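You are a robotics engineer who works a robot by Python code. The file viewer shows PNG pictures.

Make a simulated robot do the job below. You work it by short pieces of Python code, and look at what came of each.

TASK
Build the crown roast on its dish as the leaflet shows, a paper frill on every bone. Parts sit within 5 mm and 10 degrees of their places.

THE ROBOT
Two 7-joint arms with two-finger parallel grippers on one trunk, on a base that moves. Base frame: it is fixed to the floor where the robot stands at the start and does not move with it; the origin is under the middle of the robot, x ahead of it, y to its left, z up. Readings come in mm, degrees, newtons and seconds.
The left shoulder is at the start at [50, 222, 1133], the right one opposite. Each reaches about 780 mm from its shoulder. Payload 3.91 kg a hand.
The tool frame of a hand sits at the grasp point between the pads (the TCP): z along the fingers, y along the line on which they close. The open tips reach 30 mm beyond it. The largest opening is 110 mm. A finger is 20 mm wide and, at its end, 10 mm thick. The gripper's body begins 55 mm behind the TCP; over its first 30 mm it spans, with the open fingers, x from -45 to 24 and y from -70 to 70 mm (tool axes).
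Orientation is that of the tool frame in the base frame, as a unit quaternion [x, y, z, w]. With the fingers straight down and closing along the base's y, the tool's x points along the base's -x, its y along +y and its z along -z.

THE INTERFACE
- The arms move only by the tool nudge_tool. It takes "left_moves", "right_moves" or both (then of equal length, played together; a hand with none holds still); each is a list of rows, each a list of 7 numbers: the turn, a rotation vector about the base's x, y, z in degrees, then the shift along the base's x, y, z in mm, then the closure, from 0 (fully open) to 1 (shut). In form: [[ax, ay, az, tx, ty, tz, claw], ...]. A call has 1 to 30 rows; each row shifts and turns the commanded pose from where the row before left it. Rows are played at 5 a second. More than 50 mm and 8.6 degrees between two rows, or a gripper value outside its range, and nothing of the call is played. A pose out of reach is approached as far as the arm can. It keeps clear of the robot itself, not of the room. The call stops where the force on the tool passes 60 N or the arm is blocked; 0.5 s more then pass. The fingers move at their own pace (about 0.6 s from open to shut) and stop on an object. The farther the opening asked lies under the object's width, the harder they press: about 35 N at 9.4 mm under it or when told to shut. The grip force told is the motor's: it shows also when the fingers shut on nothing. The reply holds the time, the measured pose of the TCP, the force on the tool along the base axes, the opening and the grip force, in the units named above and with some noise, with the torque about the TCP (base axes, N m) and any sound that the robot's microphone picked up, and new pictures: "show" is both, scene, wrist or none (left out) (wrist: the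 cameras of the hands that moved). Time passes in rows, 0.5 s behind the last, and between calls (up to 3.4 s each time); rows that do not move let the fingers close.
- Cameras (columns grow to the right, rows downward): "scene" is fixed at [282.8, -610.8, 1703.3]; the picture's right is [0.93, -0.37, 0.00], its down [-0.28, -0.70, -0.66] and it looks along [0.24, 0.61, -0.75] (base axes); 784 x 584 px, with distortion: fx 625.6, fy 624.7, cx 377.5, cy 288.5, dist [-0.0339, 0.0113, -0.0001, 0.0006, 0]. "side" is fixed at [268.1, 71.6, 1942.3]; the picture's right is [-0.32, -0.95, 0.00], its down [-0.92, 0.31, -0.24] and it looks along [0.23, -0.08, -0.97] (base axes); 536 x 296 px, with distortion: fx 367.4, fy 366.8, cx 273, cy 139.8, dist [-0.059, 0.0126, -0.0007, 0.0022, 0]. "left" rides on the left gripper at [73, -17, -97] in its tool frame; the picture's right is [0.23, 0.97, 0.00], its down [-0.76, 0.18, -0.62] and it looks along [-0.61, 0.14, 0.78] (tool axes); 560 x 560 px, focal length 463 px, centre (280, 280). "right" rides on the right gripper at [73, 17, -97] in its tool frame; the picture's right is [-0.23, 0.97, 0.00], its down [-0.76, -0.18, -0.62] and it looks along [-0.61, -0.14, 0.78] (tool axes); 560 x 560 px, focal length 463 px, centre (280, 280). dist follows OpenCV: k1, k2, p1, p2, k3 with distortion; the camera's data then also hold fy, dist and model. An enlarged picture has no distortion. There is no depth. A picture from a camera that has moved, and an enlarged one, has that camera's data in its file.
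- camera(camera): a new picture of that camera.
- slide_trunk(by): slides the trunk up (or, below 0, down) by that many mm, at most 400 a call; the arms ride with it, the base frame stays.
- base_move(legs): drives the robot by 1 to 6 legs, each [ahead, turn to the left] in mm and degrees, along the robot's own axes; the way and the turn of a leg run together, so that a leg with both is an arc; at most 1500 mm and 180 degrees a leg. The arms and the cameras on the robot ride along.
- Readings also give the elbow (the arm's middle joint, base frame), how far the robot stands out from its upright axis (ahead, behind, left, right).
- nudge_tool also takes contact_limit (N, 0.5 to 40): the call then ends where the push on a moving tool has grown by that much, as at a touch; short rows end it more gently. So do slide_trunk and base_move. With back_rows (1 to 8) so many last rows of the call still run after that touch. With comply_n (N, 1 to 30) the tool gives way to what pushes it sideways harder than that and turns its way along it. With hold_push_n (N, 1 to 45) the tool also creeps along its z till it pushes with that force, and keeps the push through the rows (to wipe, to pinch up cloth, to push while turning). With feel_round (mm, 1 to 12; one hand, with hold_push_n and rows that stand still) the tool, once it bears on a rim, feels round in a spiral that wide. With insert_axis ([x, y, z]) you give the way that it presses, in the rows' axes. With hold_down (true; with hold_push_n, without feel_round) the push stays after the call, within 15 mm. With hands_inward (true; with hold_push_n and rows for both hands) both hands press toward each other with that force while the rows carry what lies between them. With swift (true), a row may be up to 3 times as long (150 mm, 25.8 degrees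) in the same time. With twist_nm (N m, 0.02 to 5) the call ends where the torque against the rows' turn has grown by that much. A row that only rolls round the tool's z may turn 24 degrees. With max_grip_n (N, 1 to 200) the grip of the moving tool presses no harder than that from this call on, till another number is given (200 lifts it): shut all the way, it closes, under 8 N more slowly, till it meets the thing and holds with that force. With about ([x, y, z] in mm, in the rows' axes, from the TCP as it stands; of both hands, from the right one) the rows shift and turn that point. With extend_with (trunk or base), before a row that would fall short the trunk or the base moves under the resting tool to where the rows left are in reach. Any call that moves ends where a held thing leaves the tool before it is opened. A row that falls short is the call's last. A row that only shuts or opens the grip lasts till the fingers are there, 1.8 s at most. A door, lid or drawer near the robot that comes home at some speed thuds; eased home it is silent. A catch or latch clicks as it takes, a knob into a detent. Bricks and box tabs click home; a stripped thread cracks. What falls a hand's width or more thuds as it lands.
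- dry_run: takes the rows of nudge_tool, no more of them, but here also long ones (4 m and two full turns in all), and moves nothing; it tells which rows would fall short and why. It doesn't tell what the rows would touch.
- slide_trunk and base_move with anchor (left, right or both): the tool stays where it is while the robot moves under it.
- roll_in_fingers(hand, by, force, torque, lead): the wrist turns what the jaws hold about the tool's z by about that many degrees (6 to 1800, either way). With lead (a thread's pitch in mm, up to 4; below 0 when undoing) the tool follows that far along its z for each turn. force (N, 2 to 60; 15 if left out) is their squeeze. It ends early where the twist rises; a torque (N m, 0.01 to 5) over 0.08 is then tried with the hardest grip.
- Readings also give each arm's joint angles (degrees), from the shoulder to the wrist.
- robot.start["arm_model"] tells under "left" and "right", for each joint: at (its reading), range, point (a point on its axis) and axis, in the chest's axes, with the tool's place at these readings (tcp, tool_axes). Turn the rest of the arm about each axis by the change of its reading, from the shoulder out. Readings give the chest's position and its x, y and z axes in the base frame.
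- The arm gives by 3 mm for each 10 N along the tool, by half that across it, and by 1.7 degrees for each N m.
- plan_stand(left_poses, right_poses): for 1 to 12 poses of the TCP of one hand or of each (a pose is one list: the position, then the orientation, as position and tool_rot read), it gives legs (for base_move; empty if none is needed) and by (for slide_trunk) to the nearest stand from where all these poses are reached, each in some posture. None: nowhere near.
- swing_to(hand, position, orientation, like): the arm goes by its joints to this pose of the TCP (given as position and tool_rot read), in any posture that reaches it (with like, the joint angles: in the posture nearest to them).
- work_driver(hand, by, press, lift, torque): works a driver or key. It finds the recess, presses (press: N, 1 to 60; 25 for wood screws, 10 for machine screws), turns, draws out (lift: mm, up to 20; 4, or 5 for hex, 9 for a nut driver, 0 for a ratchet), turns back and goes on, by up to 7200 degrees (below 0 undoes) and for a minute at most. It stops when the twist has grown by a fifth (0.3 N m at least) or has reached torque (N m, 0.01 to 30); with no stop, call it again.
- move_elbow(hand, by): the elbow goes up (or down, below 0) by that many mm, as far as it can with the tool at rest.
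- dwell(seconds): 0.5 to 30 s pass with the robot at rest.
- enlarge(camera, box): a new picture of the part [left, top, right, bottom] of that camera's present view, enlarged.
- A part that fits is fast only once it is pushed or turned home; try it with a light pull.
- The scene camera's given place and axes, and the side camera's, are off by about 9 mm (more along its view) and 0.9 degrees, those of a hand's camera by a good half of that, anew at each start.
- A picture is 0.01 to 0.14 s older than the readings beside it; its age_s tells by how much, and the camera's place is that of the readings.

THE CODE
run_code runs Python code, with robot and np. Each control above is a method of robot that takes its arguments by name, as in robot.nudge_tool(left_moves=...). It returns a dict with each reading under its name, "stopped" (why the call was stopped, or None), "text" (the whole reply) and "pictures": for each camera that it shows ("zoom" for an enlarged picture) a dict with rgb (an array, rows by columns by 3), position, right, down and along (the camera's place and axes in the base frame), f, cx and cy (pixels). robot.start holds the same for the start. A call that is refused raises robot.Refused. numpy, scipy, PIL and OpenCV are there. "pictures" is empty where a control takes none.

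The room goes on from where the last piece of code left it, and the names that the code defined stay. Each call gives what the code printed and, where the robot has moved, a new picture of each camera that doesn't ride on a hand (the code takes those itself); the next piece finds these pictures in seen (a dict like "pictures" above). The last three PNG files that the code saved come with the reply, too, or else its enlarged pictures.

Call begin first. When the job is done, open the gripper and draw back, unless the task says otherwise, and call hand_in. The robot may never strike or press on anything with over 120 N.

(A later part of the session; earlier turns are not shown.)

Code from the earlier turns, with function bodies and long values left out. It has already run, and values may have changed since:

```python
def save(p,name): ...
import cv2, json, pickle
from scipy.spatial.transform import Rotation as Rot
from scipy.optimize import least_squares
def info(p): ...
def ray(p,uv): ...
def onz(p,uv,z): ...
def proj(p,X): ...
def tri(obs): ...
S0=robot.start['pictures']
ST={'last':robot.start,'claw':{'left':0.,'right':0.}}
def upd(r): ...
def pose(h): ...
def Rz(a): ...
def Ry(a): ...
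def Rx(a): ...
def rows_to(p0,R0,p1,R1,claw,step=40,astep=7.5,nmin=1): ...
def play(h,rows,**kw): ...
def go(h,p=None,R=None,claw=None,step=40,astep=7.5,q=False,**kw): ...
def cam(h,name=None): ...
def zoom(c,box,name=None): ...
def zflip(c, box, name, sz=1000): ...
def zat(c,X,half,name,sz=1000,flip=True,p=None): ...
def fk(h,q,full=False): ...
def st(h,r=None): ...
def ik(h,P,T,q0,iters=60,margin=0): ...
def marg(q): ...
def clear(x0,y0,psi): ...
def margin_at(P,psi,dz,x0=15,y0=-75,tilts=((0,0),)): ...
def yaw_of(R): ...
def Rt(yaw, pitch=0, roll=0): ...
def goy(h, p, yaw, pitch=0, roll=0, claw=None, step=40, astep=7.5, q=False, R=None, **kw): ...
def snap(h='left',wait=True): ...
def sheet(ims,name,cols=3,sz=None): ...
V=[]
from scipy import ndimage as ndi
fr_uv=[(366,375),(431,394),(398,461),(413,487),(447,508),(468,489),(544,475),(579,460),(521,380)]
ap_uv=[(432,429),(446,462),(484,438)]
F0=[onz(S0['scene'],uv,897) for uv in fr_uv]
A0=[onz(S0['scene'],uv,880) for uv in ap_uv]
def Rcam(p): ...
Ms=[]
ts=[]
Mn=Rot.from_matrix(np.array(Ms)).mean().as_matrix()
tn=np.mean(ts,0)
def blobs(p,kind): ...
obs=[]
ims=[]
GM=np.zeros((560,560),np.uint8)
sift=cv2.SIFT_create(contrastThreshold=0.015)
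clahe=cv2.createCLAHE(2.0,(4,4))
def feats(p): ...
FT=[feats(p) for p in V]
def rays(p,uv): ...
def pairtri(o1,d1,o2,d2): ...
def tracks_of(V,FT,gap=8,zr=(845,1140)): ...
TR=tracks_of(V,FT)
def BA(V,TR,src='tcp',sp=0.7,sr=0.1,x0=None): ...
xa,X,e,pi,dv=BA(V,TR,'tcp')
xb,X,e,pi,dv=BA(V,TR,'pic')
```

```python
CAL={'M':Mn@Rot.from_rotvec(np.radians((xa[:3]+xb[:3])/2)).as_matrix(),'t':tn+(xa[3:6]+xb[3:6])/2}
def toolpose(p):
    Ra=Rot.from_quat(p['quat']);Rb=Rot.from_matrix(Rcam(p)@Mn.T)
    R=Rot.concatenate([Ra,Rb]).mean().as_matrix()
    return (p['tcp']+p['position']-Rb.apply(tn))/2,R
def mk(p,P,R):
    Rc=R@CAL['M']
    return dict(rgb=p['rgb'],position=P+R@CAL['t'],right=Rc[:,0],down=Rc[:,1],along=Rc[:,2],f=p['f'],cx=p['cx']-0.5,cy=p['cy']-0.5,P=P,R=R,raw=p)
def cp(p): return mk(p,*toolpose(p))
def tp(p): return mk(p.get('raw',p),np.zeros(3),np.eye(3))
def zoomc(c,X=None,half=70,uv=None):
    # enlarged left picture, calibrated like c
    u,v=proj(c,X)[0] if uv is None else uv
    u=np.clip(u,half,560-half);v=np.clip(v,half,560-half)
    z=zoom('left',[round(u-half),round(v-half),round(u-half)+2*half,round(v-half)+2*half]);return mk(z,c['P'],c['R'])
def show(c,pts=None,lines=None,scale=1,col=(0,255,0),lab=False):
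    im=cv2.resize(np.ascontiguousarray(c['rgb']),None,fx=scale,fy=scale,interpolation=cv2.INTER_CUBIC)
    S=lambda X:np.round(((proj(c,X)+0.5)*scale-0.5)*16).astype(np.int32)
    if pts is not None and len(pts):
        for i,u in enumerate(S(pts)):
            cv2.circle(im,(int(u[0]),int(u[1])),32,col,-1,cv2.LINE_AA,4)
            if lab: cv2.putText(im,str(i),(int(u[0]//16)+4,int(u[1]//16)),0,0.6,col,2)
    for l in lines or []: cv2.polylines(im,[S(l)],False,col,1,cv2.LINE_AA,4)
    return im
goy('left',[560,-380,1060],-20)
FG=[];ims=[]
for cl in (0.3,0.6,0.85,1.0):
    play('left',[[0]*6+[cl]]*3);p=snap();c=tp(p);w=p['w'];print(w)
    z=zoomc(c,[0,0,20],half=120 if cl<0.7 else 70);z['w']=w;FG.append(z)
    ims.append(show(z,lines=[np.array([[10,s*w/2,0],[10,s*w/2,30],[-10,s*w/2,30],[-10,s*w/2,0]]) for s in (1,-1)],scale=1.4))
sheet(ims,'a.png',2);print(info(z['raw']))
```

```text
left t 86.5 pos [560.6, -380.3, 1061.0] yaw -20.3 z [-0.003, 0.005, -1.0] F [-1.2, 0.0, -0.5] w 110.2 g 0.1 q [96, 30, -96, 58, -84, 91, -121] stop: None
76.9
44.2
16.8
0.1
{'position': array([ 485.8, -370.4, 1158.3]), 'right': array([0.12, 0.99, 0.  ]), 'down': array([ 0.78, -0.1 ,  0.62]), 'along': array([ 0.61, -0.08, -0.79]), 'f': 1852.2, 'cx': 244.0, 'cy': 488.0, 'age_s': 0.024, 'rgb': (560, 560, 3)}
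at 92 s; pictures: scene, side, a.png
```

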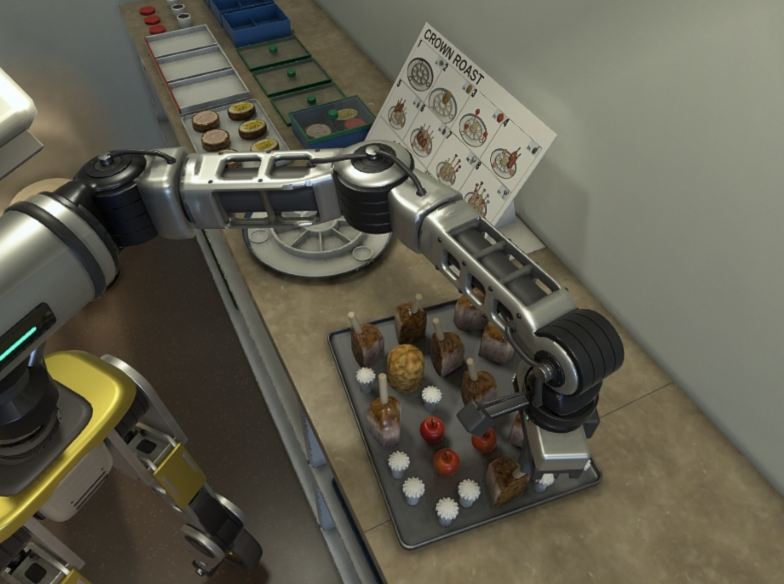

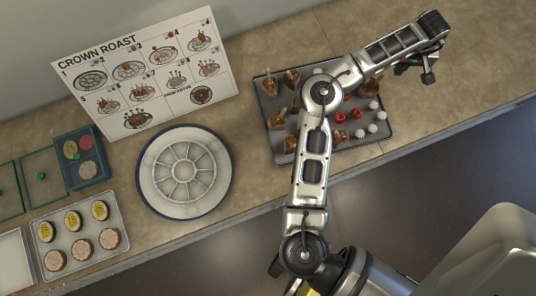

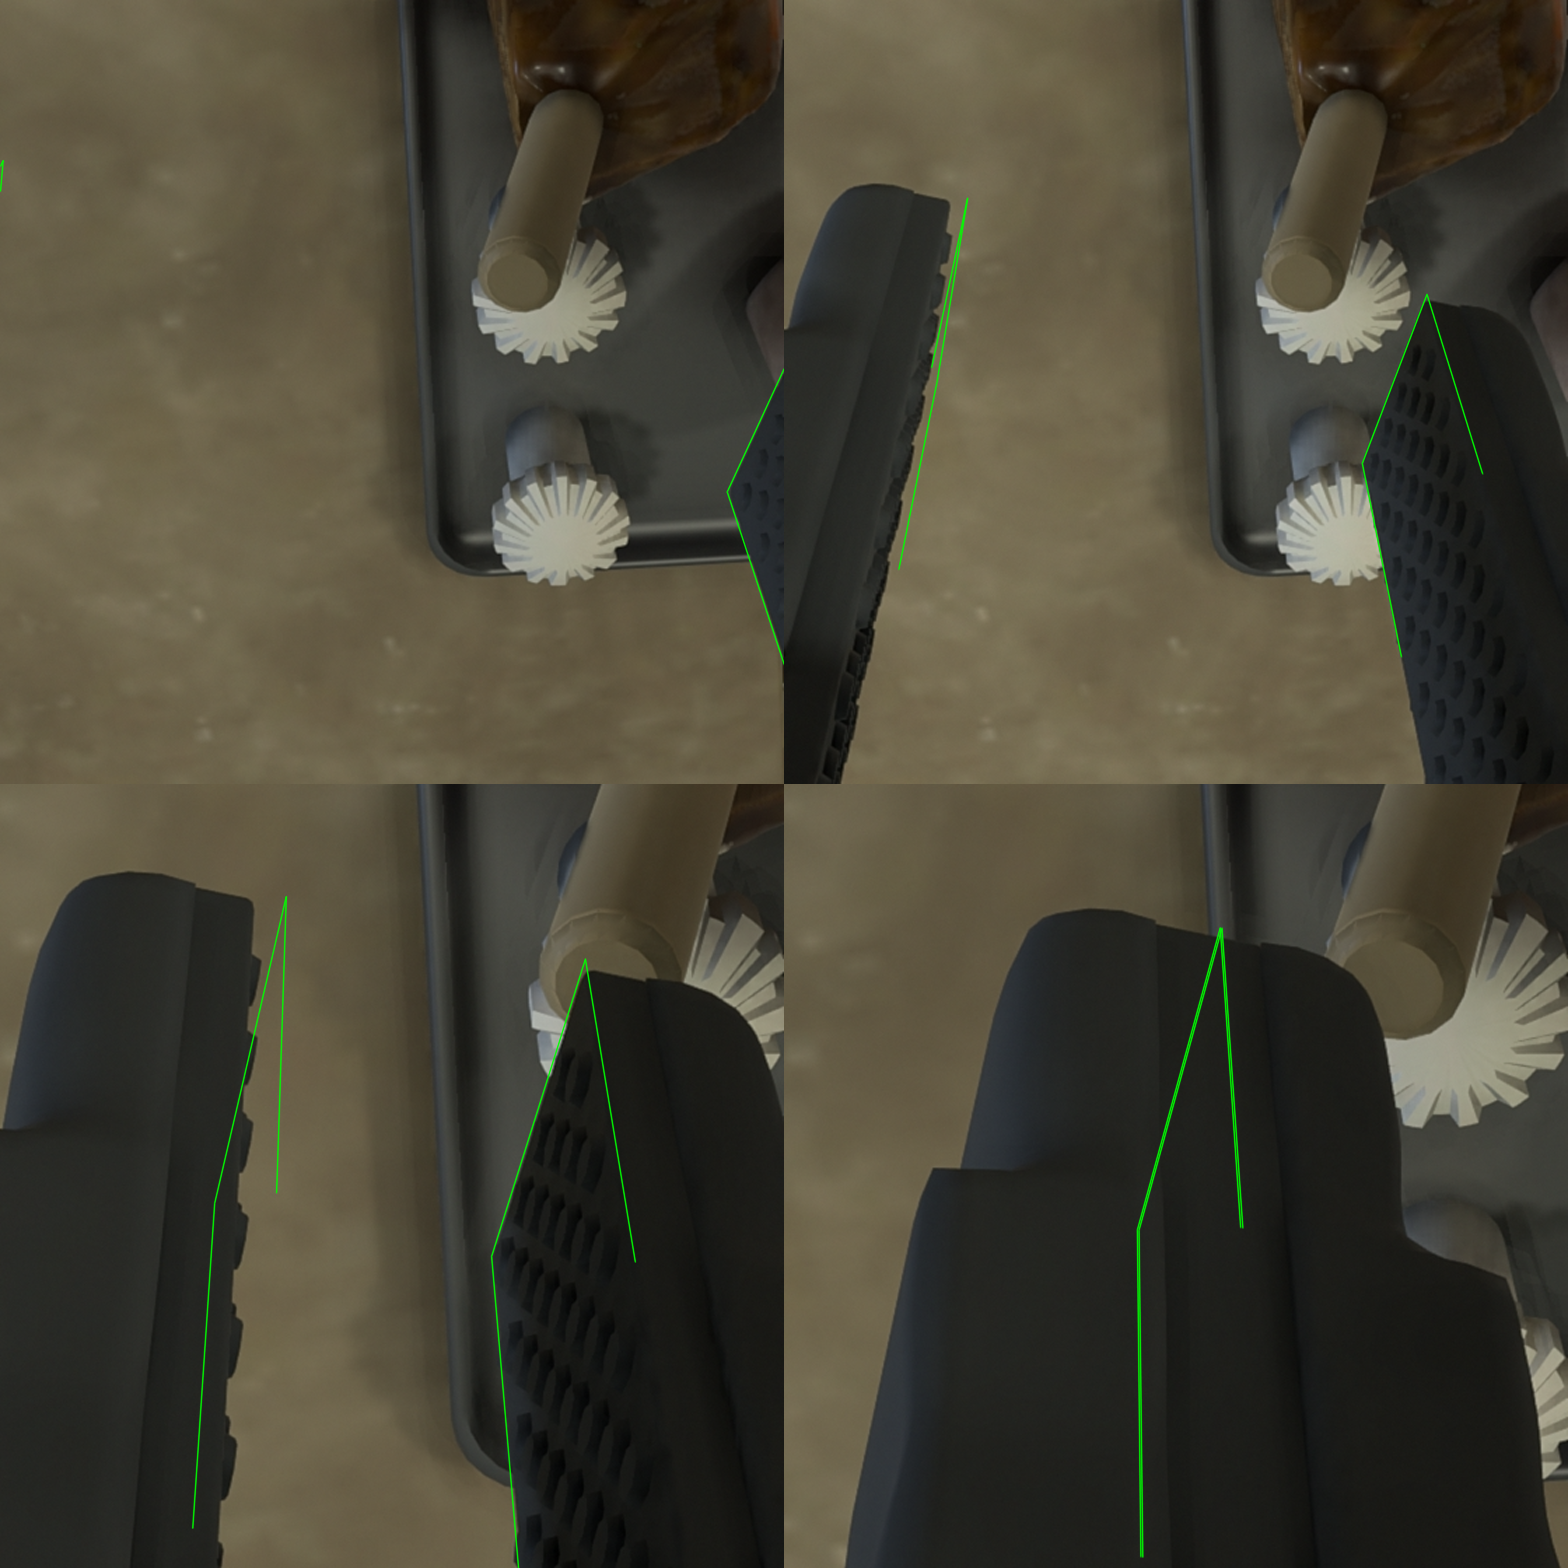

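```python
FC=[]
for z,sx,sy,uv in [(FG[1],1,-1,(165,201)),(FG[1],1,1,(645,300)),(FG[1],-1,1,(578,464)),(FG[2],1,-1,(252,115)),(FG[2],1,1,(589,186)),(FG[2],-1,1,(492,473)),(FG[0],-1,1,(728,492)),(FG[3],1,0,(425,150.5))]:
    u=(np.array(uv)+0.5)/1.4-0.5;FC.append((sx,sy,z['w'],(u[0]-z['cx'])/z['f'],(u[1]-z['cy'])/z['f'],0.5))
for sx,sy,uv in [(1,-1,(106,146)),(-1,-1,(106,205)),(1,1,(466,221)),(-1,1,(438,264))]: FC.append((sx,sy,110.2,(uv[0]-279.5)/463.1,(uv[1]-279.5)/463.1,1.2))
FC=np.array(FC)
def BA2(V,TR,sp=0.45,sr=0.06):
    n=len(V);vi=np.array([k for t in TR for k,_ in t]);pi=np.array([j for j,t in enumerate(TR) for _ in t]);uv=np.array([u for t in TR for _,u in t])
    Pt=np.array([toolpose(p)[0] for p in V]);Rt_=np.array([toolpose(p)[1] for p in V])
    def rp(x):
        dv=x[9:].reshape(n,6);R=Rot.from_rotvec(np.radians(dv[:,:3])).as_matrix()@Rt_;M_=Mn@Rot.from_rotvec(np.radians(x[:3])).as_matrix()
        Rc=R@M_;C=Pt+dv[:,3:]+R@(tn+x[3:6]);f=463.1
        d=np.einsum('nij,nj->ni',Rc[vi],np.c_[(uv-279.5)/f,np.ones(len(uv))]);d/=np.linalg.norm(d,axis=1,keepdims=True)
        M=np.eye(3)-d[:,:,None]*d[:,None,:];A=np.zeros((len(TR),3,3));b=np.zeros((len(TR),3))
        np.add.at(A,pi,M);np.add.at(b,pi,np.einsum('nij,nj->ni',M,C[vi]));X=np.linalg.solve(A+1e-9*np.eye(3),b[...,None])[...,0]
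        c=np.einsum('nji,nj->ni',Rc[vi],X[pi]-C[vi])
        Q=np.c_[FC[:,0]*(10+x[7]),FC[:,1]*(FC[:,2]/2+x[6]),np.full(len(FC),30+x[8])];cq=(Q-tn-x[3:6])@M_
        return f*c[:,:2]/c[:,2:]+279.5-uv,X,dv,(cq[:,:2]/cq[:,2:]-FC[:,3:5])*f,Pt+dv[:,3:],R
    def res(x):
        e,X,dv,ef,_,_=rp(x);e=e/0.5;nn=np.linalg.norm(e,axis=1,keepdims=True)+1e-9;e=e*np.sqrt(np.log1p(nn**2))/nn
        return np.r_[e.ravel(),dv[:,:3].ravel()/sr,dv[:,3:].ravel()/sp,x[:3]/1,x[3:6]/6,(ef/FC[:,5:6]).ravel(),x[6]/2,x[7]/0.3,x[8]/0.4]
    s=least_squares(res,np.zeros(9+6*n),max_nfev=80);sd=np.sqrt(np.diag(np.linalg.inv(s.jac.T@s.jac)))
    e,X,dv,ef,P,R=rp(s.x);print(s.x[:9],sd[:9],np.median(np.linalg.norm(e,axis=1)),dv.std(0));print(ef.ravel());return s.x,X,P,R
xc,XS,PV,RV=BA2(V,TR)
CAL={'M':Mn@Rot.from_rotvec(np.radians(xc[:3])).as_matrix(),'t':tn+xc[3:6]}
CV=[mk(p,P,R) for p,P,R in zip(V,PV,RV)]
def rtri(ob,th=1.0):
    ob=list(ob)
    while True:
        X,e=tri(ob)
        if max(e)<th or len(ob)<=2: return X,e
        ob.pop(int(np.argmax(e)))
PTS=[]
for j in range(12):
    ob=[(CV[o[0]],o[2:4]) for o in obs if o[1]==j and o[4]>(11.8 if j<9 else 16.2) and o[4]<(15.5 if j<9 else 19)]
    if len(ob)>=2: X,e=rtri(ob);print(j,X,e)
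    else: X=F0[j];print(j,'few',X)
    PTS.append(X)
h=np.histogram(XS[:,2],bins=np.arange(850,875,1));print(list(zip(h[1],h[0].tolist())))
```

```text
[ 0.42 -0.22  0.44 -1.64 -1.42 -1.45  0.91 -0.22 -0.08] [0.05 0.05 0.07 0.27 0.16 0.59 0.1  0.07 0.39] 0.21877976745677552 [0.03 0.02 0.03 0.43 0.44 0.32]
[ 0.05 -0.12 -0.45 -0.28  0.86  0.03  0.59  0.21 -0.37 -0.28  0.74  0.26  0.6   0.09 -0.43  0.02 -0.27 -0.28  0.13 -0.7  -2.91 -1.73 -0.7   2.91]
0 [ 466.01 -117.54  902.74] [1.8, 1.8]
1 [ 541.61 -184.83  899.17] [0.1, 0.2, 0.2, 0.0]
2 [ 454.62 -263.07  899.42] [0.3, 0.1, 0.1, 0.2, 0.2]
3 [ 457.65 -305.    899.09] [0.1, 0.1]
4 [ 486.02 -347.4   899.29] [0.0, 0.1, 0.2, 0.2, 0.1]
5 [ 524.05 -335.75  899.35] [0.2, 0.2, 0.1, 0.2]
6 few [ 629.14 -354.48  897.  ]
7 few [ 685.93 -353.69  897.  ]
8 [ 677.98 -213.91  899.43] [0.2, 0.1, 0.4, 0.2]
9 [ 522.53 -228.86  882.21] [0.1, 0.5, 0.8, 0.2, 0.1, 0.4, 0.8, 0.3, 0.2]
10 [ 519.37 -281.54  882.19] [0.3, 0.2, 0.8, 0.3, 0.3, 0.4, 0.6, 0.2, 0.2]
11 [ 584.69 -270.45  882.53] [0.2, 0.3, 0.3, 0.3, 0.5, 0.5, 0.8, 0.0]
[(np.int64(850), 0), (np.int64(851), 0), (np.int64(852), 1), (np.int64(853), 2), (np.int64(854), 0), (np.int64(855), 1), (np.int64(856), 1), (np.int64(857), 17), (np.int64(858), 23), (np.int64(859), 14), (np.int64(860), 4), (np.int64(861), 4), (np.int64(862), 5), (np.int64(863), 5), (np.int64(864), 5), (np.int64(865), 4), (np.int64(866), 2), (np.int64(867), 0), (np.int64(868), 11), (np.int64(869), 2), (np.int64(870), 3), (np.int64(871), 4), (np.int64(872), 2), (np.int64(873), 3)]
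at 92 s; pictures: none, as the robot has not moved
```

```python
tip_uv=[(351.5,314),(419.5,296.5),(491,269.5),(493,297.5),(436,320),(469.5,360),(383,376),(526,383),(528.5,465)]
# first calibrate the scene camera roughly on the frills and apples
def fitfixed(p,Xs,uvs,w=1.0):
    def mkc(x):
        R=Rcam(p)@Rot.from_rotvec(np.radians(x[:3])).as_matrix();q=dict(p);q.update(position=p['position']+x[3:],right=R[:,0],down=R[:,1],along=R[:,2]);return q
    s=least_squares(lambda x:np.r_[((proj(mkc(x),Xs)-uvs)/w).ravel(),x[:3]/0.9,x[3:]/9],np.zeros(6));print(s.x,np.abs(s.fun[:-6]).max());return mkc(s.x)
idx=[1,2,3,4,5,8,9,10,11]
SC=fitfixed(S0['scene'],np.array(PTS)[idx],np.array(fr_uv+ap_uv)[idx])
print(tri([(SC,tip_uv[6]),(CV[0],(350,38))]),tri([(SC,tip_uv[0]),(CV[2],(1540-1120,55))]),tri([(SC,tip_uv[5]),(CV[0],(251,244))]))
for j in (0,6,7): PTS[j]=onz(SC,fr_uv[j],899.3)
zt=tri([(SC,tip_uv[6]),(CV[0],(350,38))])[0][2]
TIP=[onz(SC,uv,zt) for uv in tip_uv];print(np.array(TIP))
sheet([show(c,TIP,lab=True)[:400] for c in CV],'a.png',3)
```

```text
[-0.03  0.26  0.54  1.49  2.44 -4.15] 0.8022571614795879
(array([ 466.  , -177.14,  981.89]), [1.0, 1.0]) (array([464.69, -60.55, 982.63]), [0.9, 0.9]) (array([ 586.3 , -200.43,  984.04]), [0.6, 0.6])
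[[ 465.81  -59.96  981.89]
 [ 572.38  -67.41  981.89]
 [ 699.04  -59.72  981.89]
 [ 673.66 -111.42  981.89]
 [ 575.67 -117.5   981.89]
 [ 587.78 -198.81  981.89]
 [ 467.03 -177.31  981.89]
 [ 640.56 -261.24  981.89]
 [ 581.79 -364.73  981.89]]
at 92 s; pictures: a.png
```

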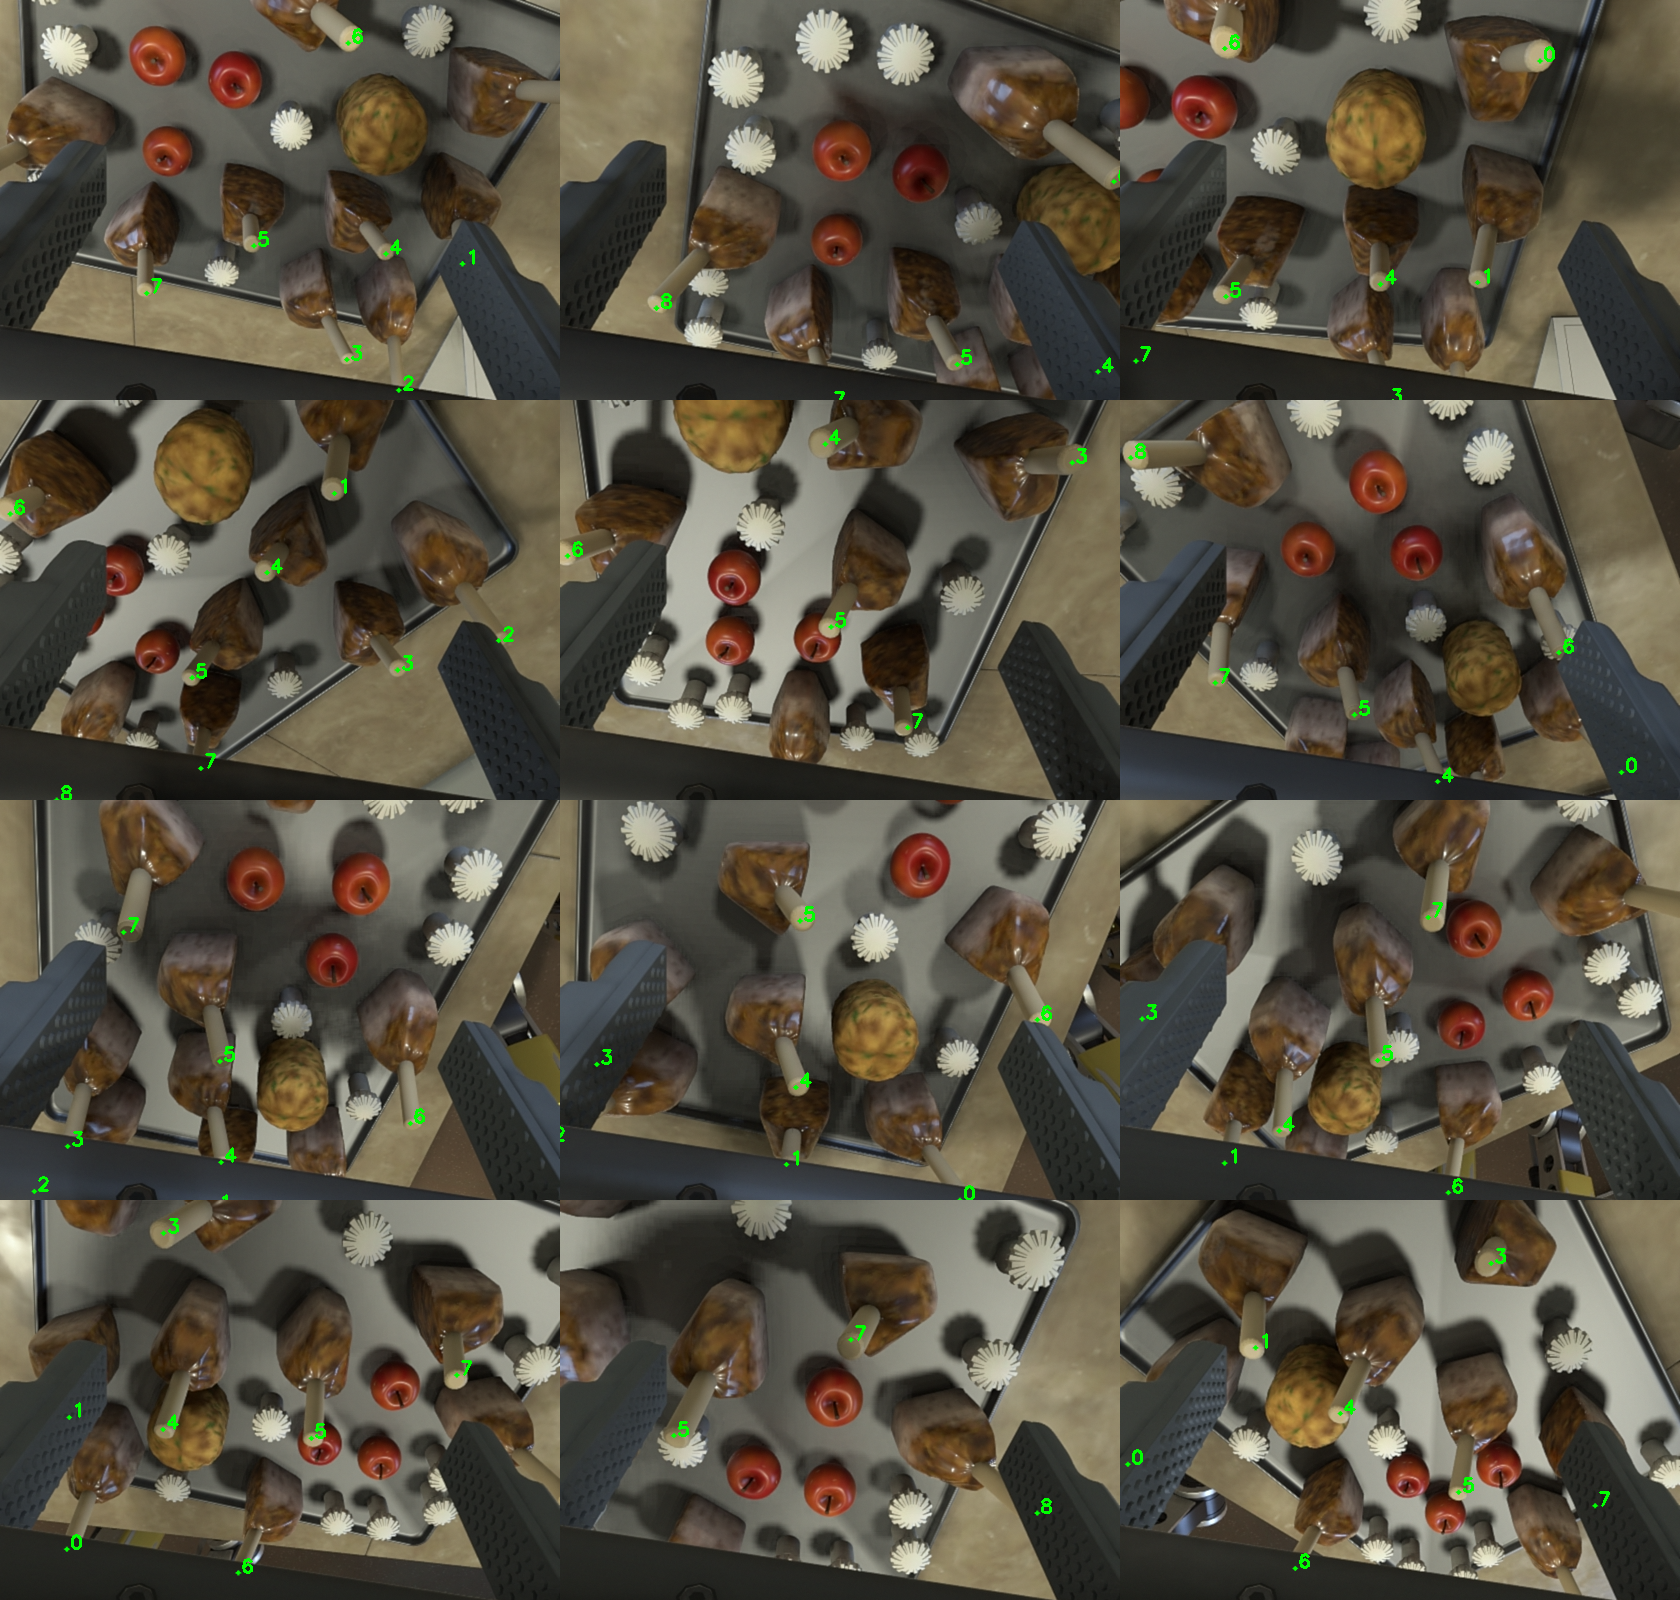

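```python
def unit(v): v=np.asarray(v,float);return v/np.linalg.norm(v,axis=-1,keepdims=True)
def lab_of(c,s=0.7):
    key='lab%.1f'%s
    if key not in c: c[key]=cv2.GaussianBlur(cv2.cvtColor(np.ascontiguousarray(c['rgb']).astype(np.float32)/255,cv2.COLOR_RGB2Lab),(0,0),s)
    return c[key]
def samp(im,uv):
    sh=uv.shape[:-1];u=uv.reshape(-1,2)
    return np.stack([ndi.map_coordinates(im[...,k],[u[:,1],u[:,0]],order=1,mode='nearest') for k in range(im.shape[2])],-1).reshape(*sh,-1)
def visible(c,uv):
    H,W=c['rgb'].shape[:2];ok=(uv[:,0]>3)&(uv[:,0]<W-4)&(uv[:,1]>3)&(uv[:,1]<H-4)
    if 'P' in c:
        u=(uv[:,0]-c['cx'])/c['f']*463.1+279.5;v=(uv[:,1]-c['cy'])/c['f']*463.1+279.5
        ok&=v<322+u*0.143
        if c.get('open',True) and c['f']<470 and c['raw'].get('w',0)>105: ok&=GM[np.clip(v.astype(int),0,559),np.clip(u.astype(int),0,559)]>0
    return ok
def edgefit(cams,model,x0,sig,ranges=(3,2,1.2,0.8,0.6),wl=(1,2,2),gmin=1.0,verb=True,s=0.7):
    # model(x,c)-> X (n,3), tangents (n,3); ranges in mm
    x=np.array(x0,float);sig=np.array(sig,float);x0=np.array(x0,float)
    for rg in ranges:
        data=[]
        for c in cams:
            X,T=model(x,c)
            if not len(X): continue
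            uv=proj(c,X);t=unit(proj(c,X+0.1*T)-uv+1e-9);n=np.c_[-t[:,1],t[:,0]]
            sc=c['f']/np.median((X-c['position'])@c['along']);R_=max(1.5,rg*sc);ss=np.arange(-np.ceil(R_)-1,np.ceil(R_)+1.01,0.5)
            pr=sum(samp(lab_of(c,s),uv[:,None]+n[:,None]*ss[None,:,None]+k*t[:,None]) for k in (-1.5,0,1.5))/3*np.array(wl)
            g=np.linalg.norm(pr[:,2:]-pr[:,:-2],axis=2);s2=ss[1:-1];gw=g*np.exp(-0.5*(s2/R_)**2)
            k=np.clip(gw.argmax(1),1,len(s2)-2);i=np.arange(len(k));a,b,d=g[i,k-1],g[i,k],g[i,k+1]
            off=s2[k]+0.5*np.clip(0.5*(a-d)/(a-2*b+d-1e-9),-1,1)
            w=np.minimum(b/(3*gmin),1)*(b>gmin)*visible(c,uv)*(b>=a)*(b>=d)
            data.append((c,uv+n*off[:,None],n,w,sc))
        def res(y):
            o=[w*((proj(c,model(y,c)[0])-q)*n).sum(1)/sc/(0.25*rg) for c,q,n,w,sc in data]
            e=np.concatenate(o);e=np.sign(e)*np.sqrt(np.log1p(e*e))
            return np.r_[e,(y-x0)/sig]
        sol=least_squares(res,x,max_nfev=20);x=sol.x
    e=np.concatenate([(((proj(c,model(x,c)[0])-q)*n).sum(1)/sc)[w>0] for c,q,n,w,sc in data])
    ST['fit']=(len(e),float(np.median(np.abs(e))) if len(e) else 9,float(np.mean(np.abs(e)<0.3)) if len(e) else 0)
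    if verb: print('fit',x,'n %d med %.2f inl %.2f'%ST['fit'])
    return x
def axis_of(az,lean): az,lean=np.radians([az,lean]);return np.array([np.sin(lean)*np.cos(az),np.sin(lean)*np.sin(az),np.cos(lean)])
def cyl_sil(c,P0,a,r,ss):
    v=P0-c['position'];v=v-(v@a)*a;D=np.linalg.norm(v);v=v/D;n=np.cross(a,v);k=r/D;X=[]
    for sg in (1,-1): X.append(P0+np.outer(ss,a)+r*(sg*np.sqrt(1-k*k)*n-k*v))
    X=np.vstack(X);return X,np.tile(a,(len(X),1))
def arc(c,P0,a,r,angs):
    # angle 0 = far side from the camera
    v=P0-c['position'];v=unit(v-(v@a)*a);n=np.cross(a,v);t=np.radians(angs)
    return P0+r*(np.outer(np.cos(t),v)+np.outer(np.sin(t),n)),-np.outer(np.sin(t),v)+np.outer(np.cos(t),n)
def cat(*ps): return np.vstack([p[0] for p in ps]),np.vstack([p[1] for p in ps])
def bone_model(x,c):
    # x: centre of the top edge of the full-width bone, lean x, lean y (deg), radius
    a=unit([np.tan(np.radians(x[3])),np.tan(np.radians(x[4])),1])
    return cat(cyl_sil(c,x[:3],a,x[5],-np.arange(2,36,2.)),arc(c,x[:3],a,x[5],np.arange(-80,81,16)))
az0=[180,-90,20,0,190,200,90,-20,-60]
def rect(c,cen,half,z,res=0.2):
    g=np.arange(-half,half,res);XX,YY=np.meshgrid(g,g)   # picture: up=+x, left=+y
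    P=np.c_[(cen[0]-YY).ravel(),(cen[1]-XX).ravel(),np.full(XX.size,z)];uv=proj(c,P).astype(np.float32).reshape(len(g),len(g),2)
    return cv2.remap(np.ascontiguousarray(c['rgb']),uv[...,0],uv[...,1],cv2.INTER_CUBIC)
base_uv=[(356,336),(416,311),(483,291),(495,321),(439,342),(472,382),(384,400),(527,407),(514,475)]
BN=[]
for j in range(9):
    b=onz(SC,base_uv[j],938);d=TIP[j]-b
    x0=np.r_[TIP[j],np.degrees(np.arctan2(d[0],d[2])),np.degrees(np.arctan2(d[1],d[2])),5.5]
    cs=[c for c in CV if visible(c,proj(c,[TIP[j],b])).any()]
    x=edgefit(cs,bone_model,x0,[3,3,2,8,8,0.3],ranges=(4,3,2,1.2,0.8,0.6));a=unit([np.tan(np.radians(x[3])),np.tan(np.radians(x[4])),1])
    print('   ',j,len(cs),'az %.1f lean %.1f'%(np.degrees(np.arctan2(a[1],a[0])),np.degrees(np.arccos(a[2]))));BN.append(x)
sheet([show(c,np.vstack([bone_model(x,c)[0] for x in BN]),scale=1.5)[:600] for c in (CV[0],CV[3],CV[8],CV[9])],'a.png',2)
sheet([rect(c,(605,-190),50,862,0.25) for c in CV],'b.png',4)
```

```text
fit [464.77 -60.05 981.2  -11.31  17.68   5.86] n 21 med 0.06 inl 0.90
    0 4 az 122.1 lean 20.6
fit [570.7  -66.53 981.44   1.94 -13.73   5.61] n 107 med 0.06 inl 0.93
    1 6 az -82.1 lean 13.9
fit [699.83 -59.01 981.3   14.42   0.07   5.48] n 43 med 0.07 inl 0.98
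    2 2 az 0.3 lean 14.4
fit [ 673.02 -110.55  981.16   -6.09   12.76    5.58] n 166 med 0.10 inl 0.87
    3 7 az 115.2 lean 14.1
fit [ 574.22 -117.85  981.47  -14.05    1.63    5.6 ] n 281 med 0.08 inl 0.86
    4 10 az 173.5 lean 14.1
fit [ 586.88 -199.95  981.33  -14.      1.96    5.6 ] n 357 med 0.08 inl 0.86
    5 12 az 172.2 lean 14.1
fit [ 465.34 -176.61  981.06    1.35   14.33    5.5 ] n 222 med 0.11 inl 0.86
    6 11 az 84.7 lean 14.4
fit [ 638.1  -262.05  981.43   -7.2    12.05    5.55] n 225 med 0.09 inl 0.82
    7 9 az 120.6 lean 13.9
fit [ 579.67 -364.42  981.49    1.71  -14.04    5.43] n 94 med 0.08 inl 0.93
    8 7 az -83.2 lean 14.1
at 92 s; pictures: a.png, b.png
```

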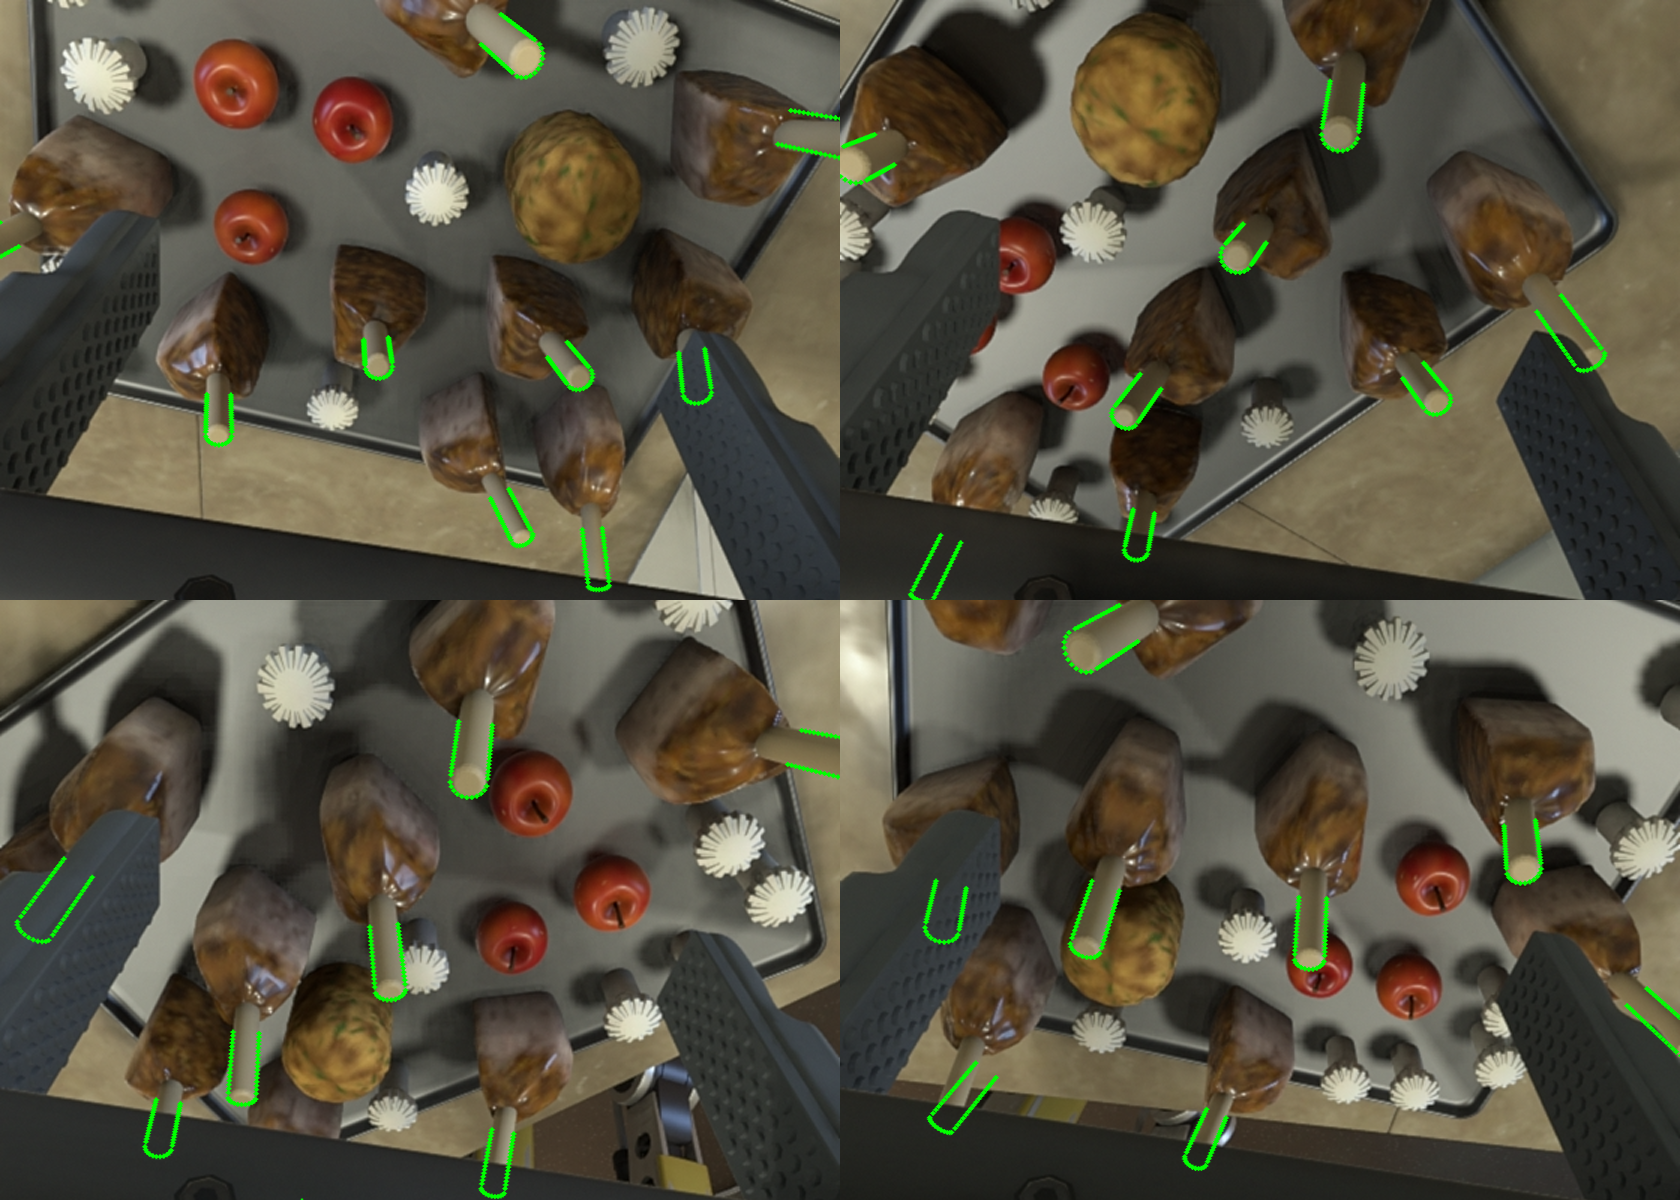

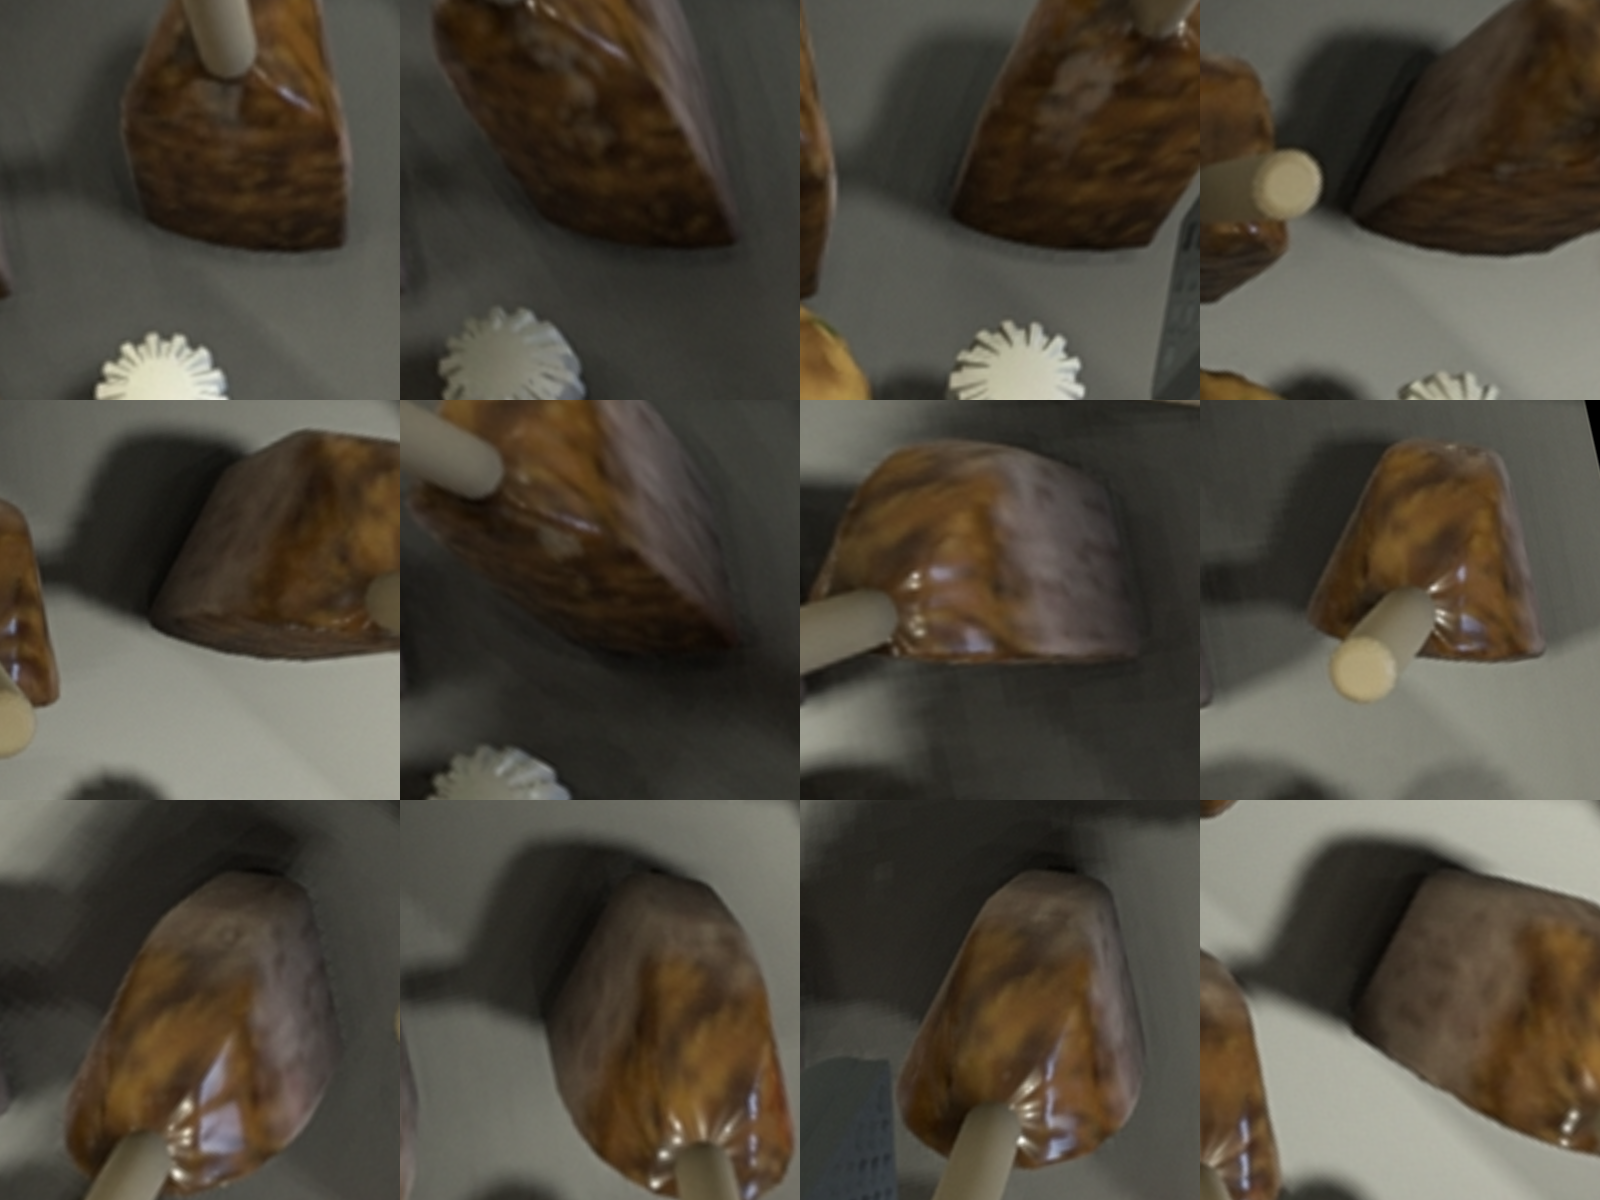

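```python
def head(): return ST['last']['robot x, y, heading']
def turn(psi):
    d=psi-head()[2]
    if abs(d)>3:
        r=upd(robot.base_move(legs=[[0,float(d)]]))
        print('turn ->',head(),r['stopped'],[l for l in r['text'].split('\n') if not l.startswith(('time_s','left_','right_','trunk travel','robot x','stands out','chest ','left joints allow','right joints allow'))] or '')
goy('left',[520,-150,1110],0,claw=0)
turn(-15)
VD=[]
for P,y,pi_ in [((470,260,1080),0,0),((480,250,1030),20,0),((510,220,1060),70,0),((540,230,1080),120,0),((560,260,1060),170,0),((540,300,1080),225,0),((510,320,1060),270,0)]:
    r=goy('left',P,y,pi_);VD.append(cp(snap()))
sheet([c['rgb'][:400] for c in VD],'a.png',3)
```

```text
left t 94.1 pos [517.3, -149.2, 1109.8] yaw -0.1 z [0.006, -0.006, -1.0] F [0.4, 0.1, -0.2] w 109.5 g 0.2 q [106, 76, -92, 114, -81, 100, -90] stop: None
turn -> [13.8, -73.3, -14.7] None 
left t 97.8 pos [468.2, 259.4, 1080.8] yaw 0.1 z [0.004, 0.0, -1.0] F [0.8, 1.0, -0.1] w 109.5 g 0.1 q [101, 88, -92, 108, -87, 99, -145] stop: None
left t 99.3 pos [480.0, 249.3, 1027.2] yaw 20.1 z [-0.005, -0.005, -1.0] F [-0.6, 0.0, 0.4] w 109.5 g 0.1 q [95, 85, -95, 106, -89, 90, -124] stop: None
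left t 101.6 pos [511.7, 222.0, 1061.6] yaw 70.2 z [0.003, -0.0, -1.0] F [0.5, 0.4, -0.1] w 109.5 g 0.1 q [96, 78, -91, 101, -88, 94, -72] stop: None
left t 103.9 pos [538.2, 230.1, 1080.3] yaw 120.4 z [-0.004, -0.002, -1.0] F [-0.4, 0.4, 0.8] w 109.5 g 0.1 q [100, 73, -94, 92, -87, 96, -26] stop: None
left t 106.1 pos [562.7, 261.1, 1060.7] yaw 169.8 z [-0.001, 0.006, -1.0] F [-0.3, 0.2, 0.2] w 109.5 g 0.1 q [98, 72, -93, 83, -88, 95, 16] stop: None
left t 108.5 pos [539.8, 298.7, 1079.9] yaw -134.7 z [0.004, -0.005, -1.0] F [-0.8, 1.1, 0.0] w 109.5 g 0.0 q [98, 79, -90, 85, -89, 99, 67] stop: None
left t 110.6 pos [508.9, 320.6, 1059.8] yaw -89.8 z [-0.0, 0.003, -1.0] F [0.7, 1.2, 0.7] w 109.5 g 0.0 q [95, 86, -88, 92, -90, 96, 111] stop: None
at 111 s; pictures: scene, side, a.png
```

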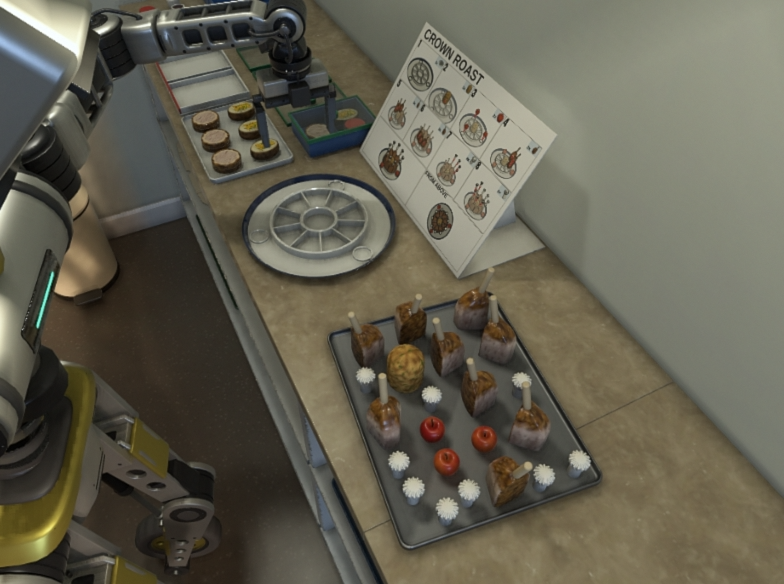

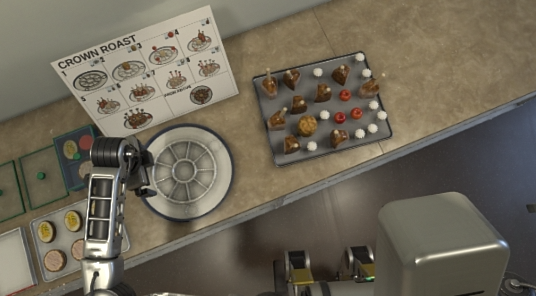

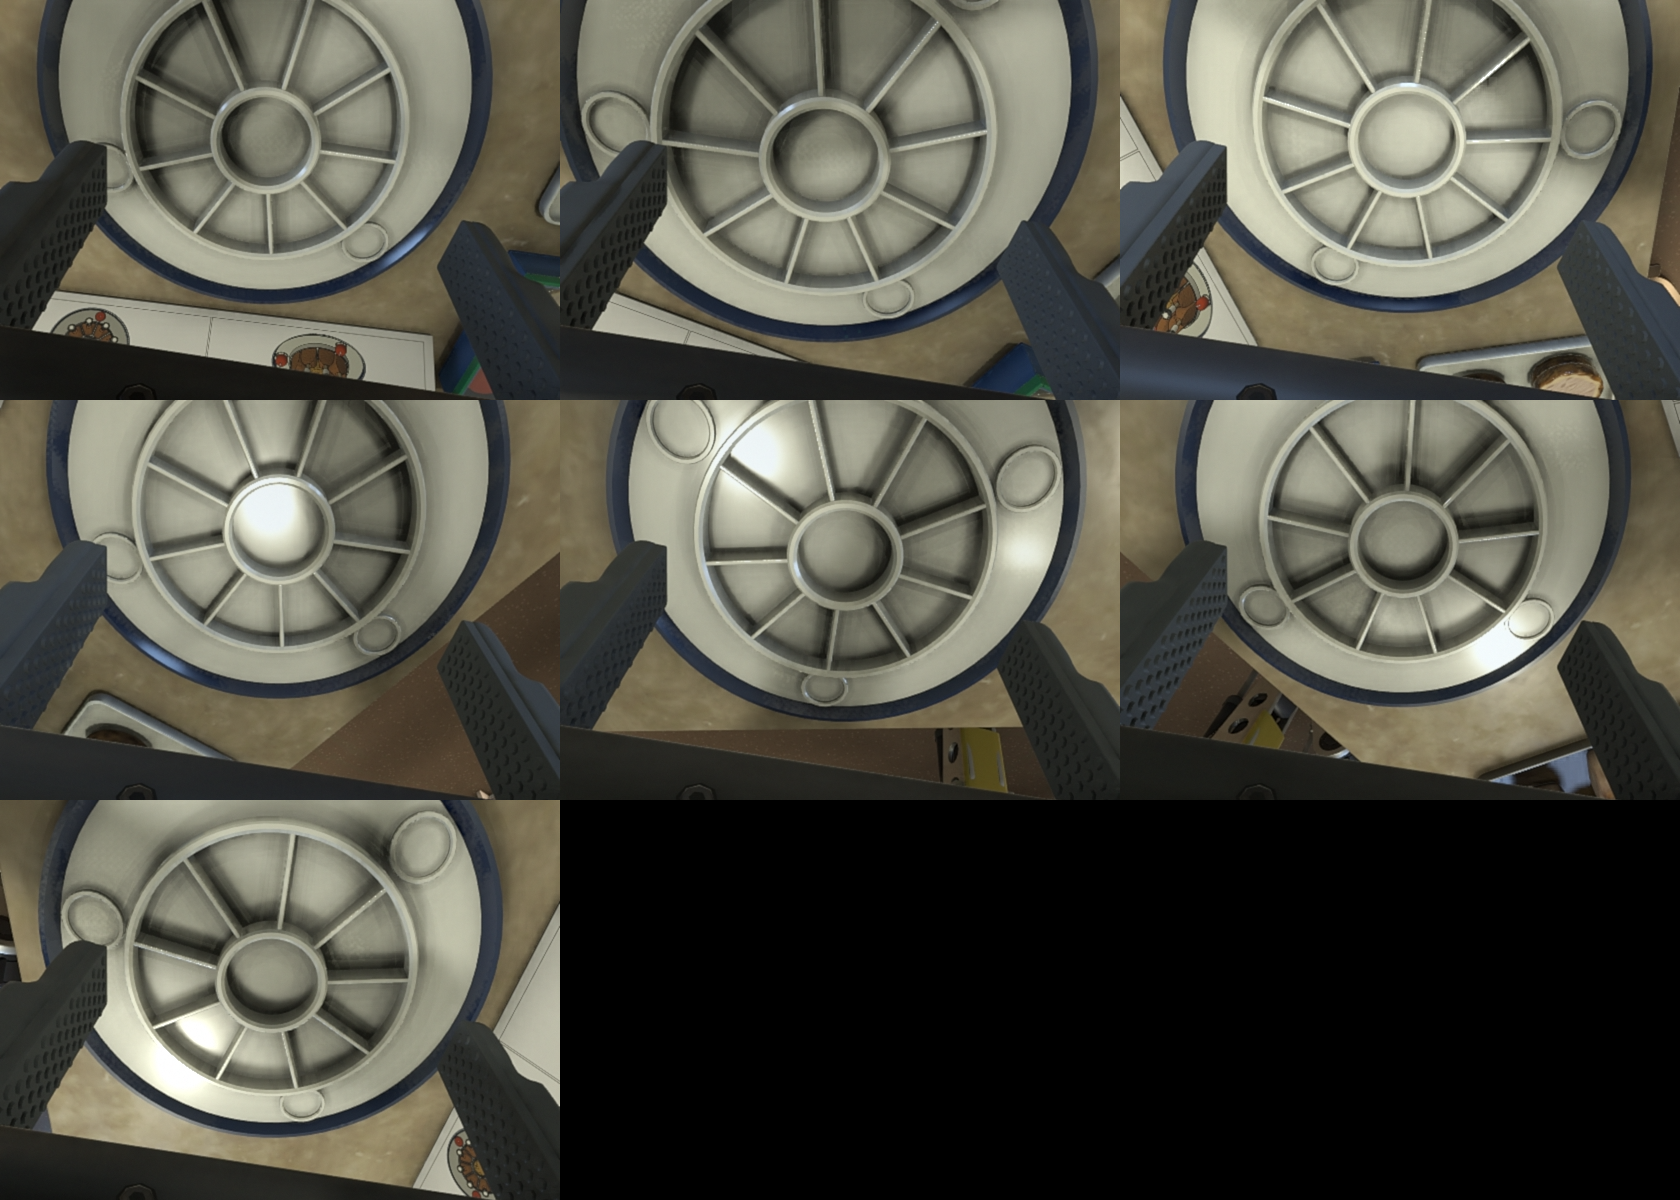

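```python
ZU=np.array([0,0,1.])
def circ(cen,r,n=72,a0=0,a1=360):
    t=np.radians(np.linspace(a0,a1,n,endpoint=False));return np.array(cen)+r*np.c_[np.cos(t),np.sin(t),0*t],np.c_[-np.sin(t),np.cos(t),0*t]
def loop(cen,r): X=circ(cen,r,90)[0];return np.vstack([X,X[:1]])
Xc,e=tri([(VD[0],(266,140)),(VD[1],(265,158)),(VD[2],(287,140)),(VD[3],(279,130)),(VD[4],(286,155)),(VD[5],(283,144)),(VD[6],(272,180))]);print(Xc,e)
print([np.linalg.norm(onz(VD[0],uv,868)[:2]-Xc[:2]) for uv in [(471,70),(492,70),(60,75),(38,75),(270,289),(270,303)]])
xin=edgefit(VD,lambda x,c:circ(x[:3],x[3]),[Xc[0],Xc[1],866,137],[5,5,8,8],ranges=(5,3,2,1,0.6),wl=(1,1,1),gmin=4)
xout=edgefit(VD,lambda x,c:circ(x[:3],x[3]),[Xc[0],Xc[1],872,148],[5,5,8,8],ranges=(5,3,2,1,0.6),wl=(0.05,1,2),gmin=2)
sheet([rect(VD[k],xin,130,Xc[2],0.33) for k in (0,2,4,6)],'a.png',2)
```

```text
[514.65 258.76 877.35] [0.7, 1.2, 0.3, 0.5, 0.3, 0.4, 1.5]
[np.float64(137.21867478721643), np.float64(149.95300833685062), np.float64(135.344842990599), np.float64(148.77992434977602), np.float64(137.94643434551176), np.float64(154.16296916738804)]
fit [514.78 259.06 869.04 136.65] n 218 med 0.10 inl 0.72
fit [514.8  259.06 876.81 146.76] n 153 med 0.09 inl 0.80
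at 111 s; pictures: a.png
```

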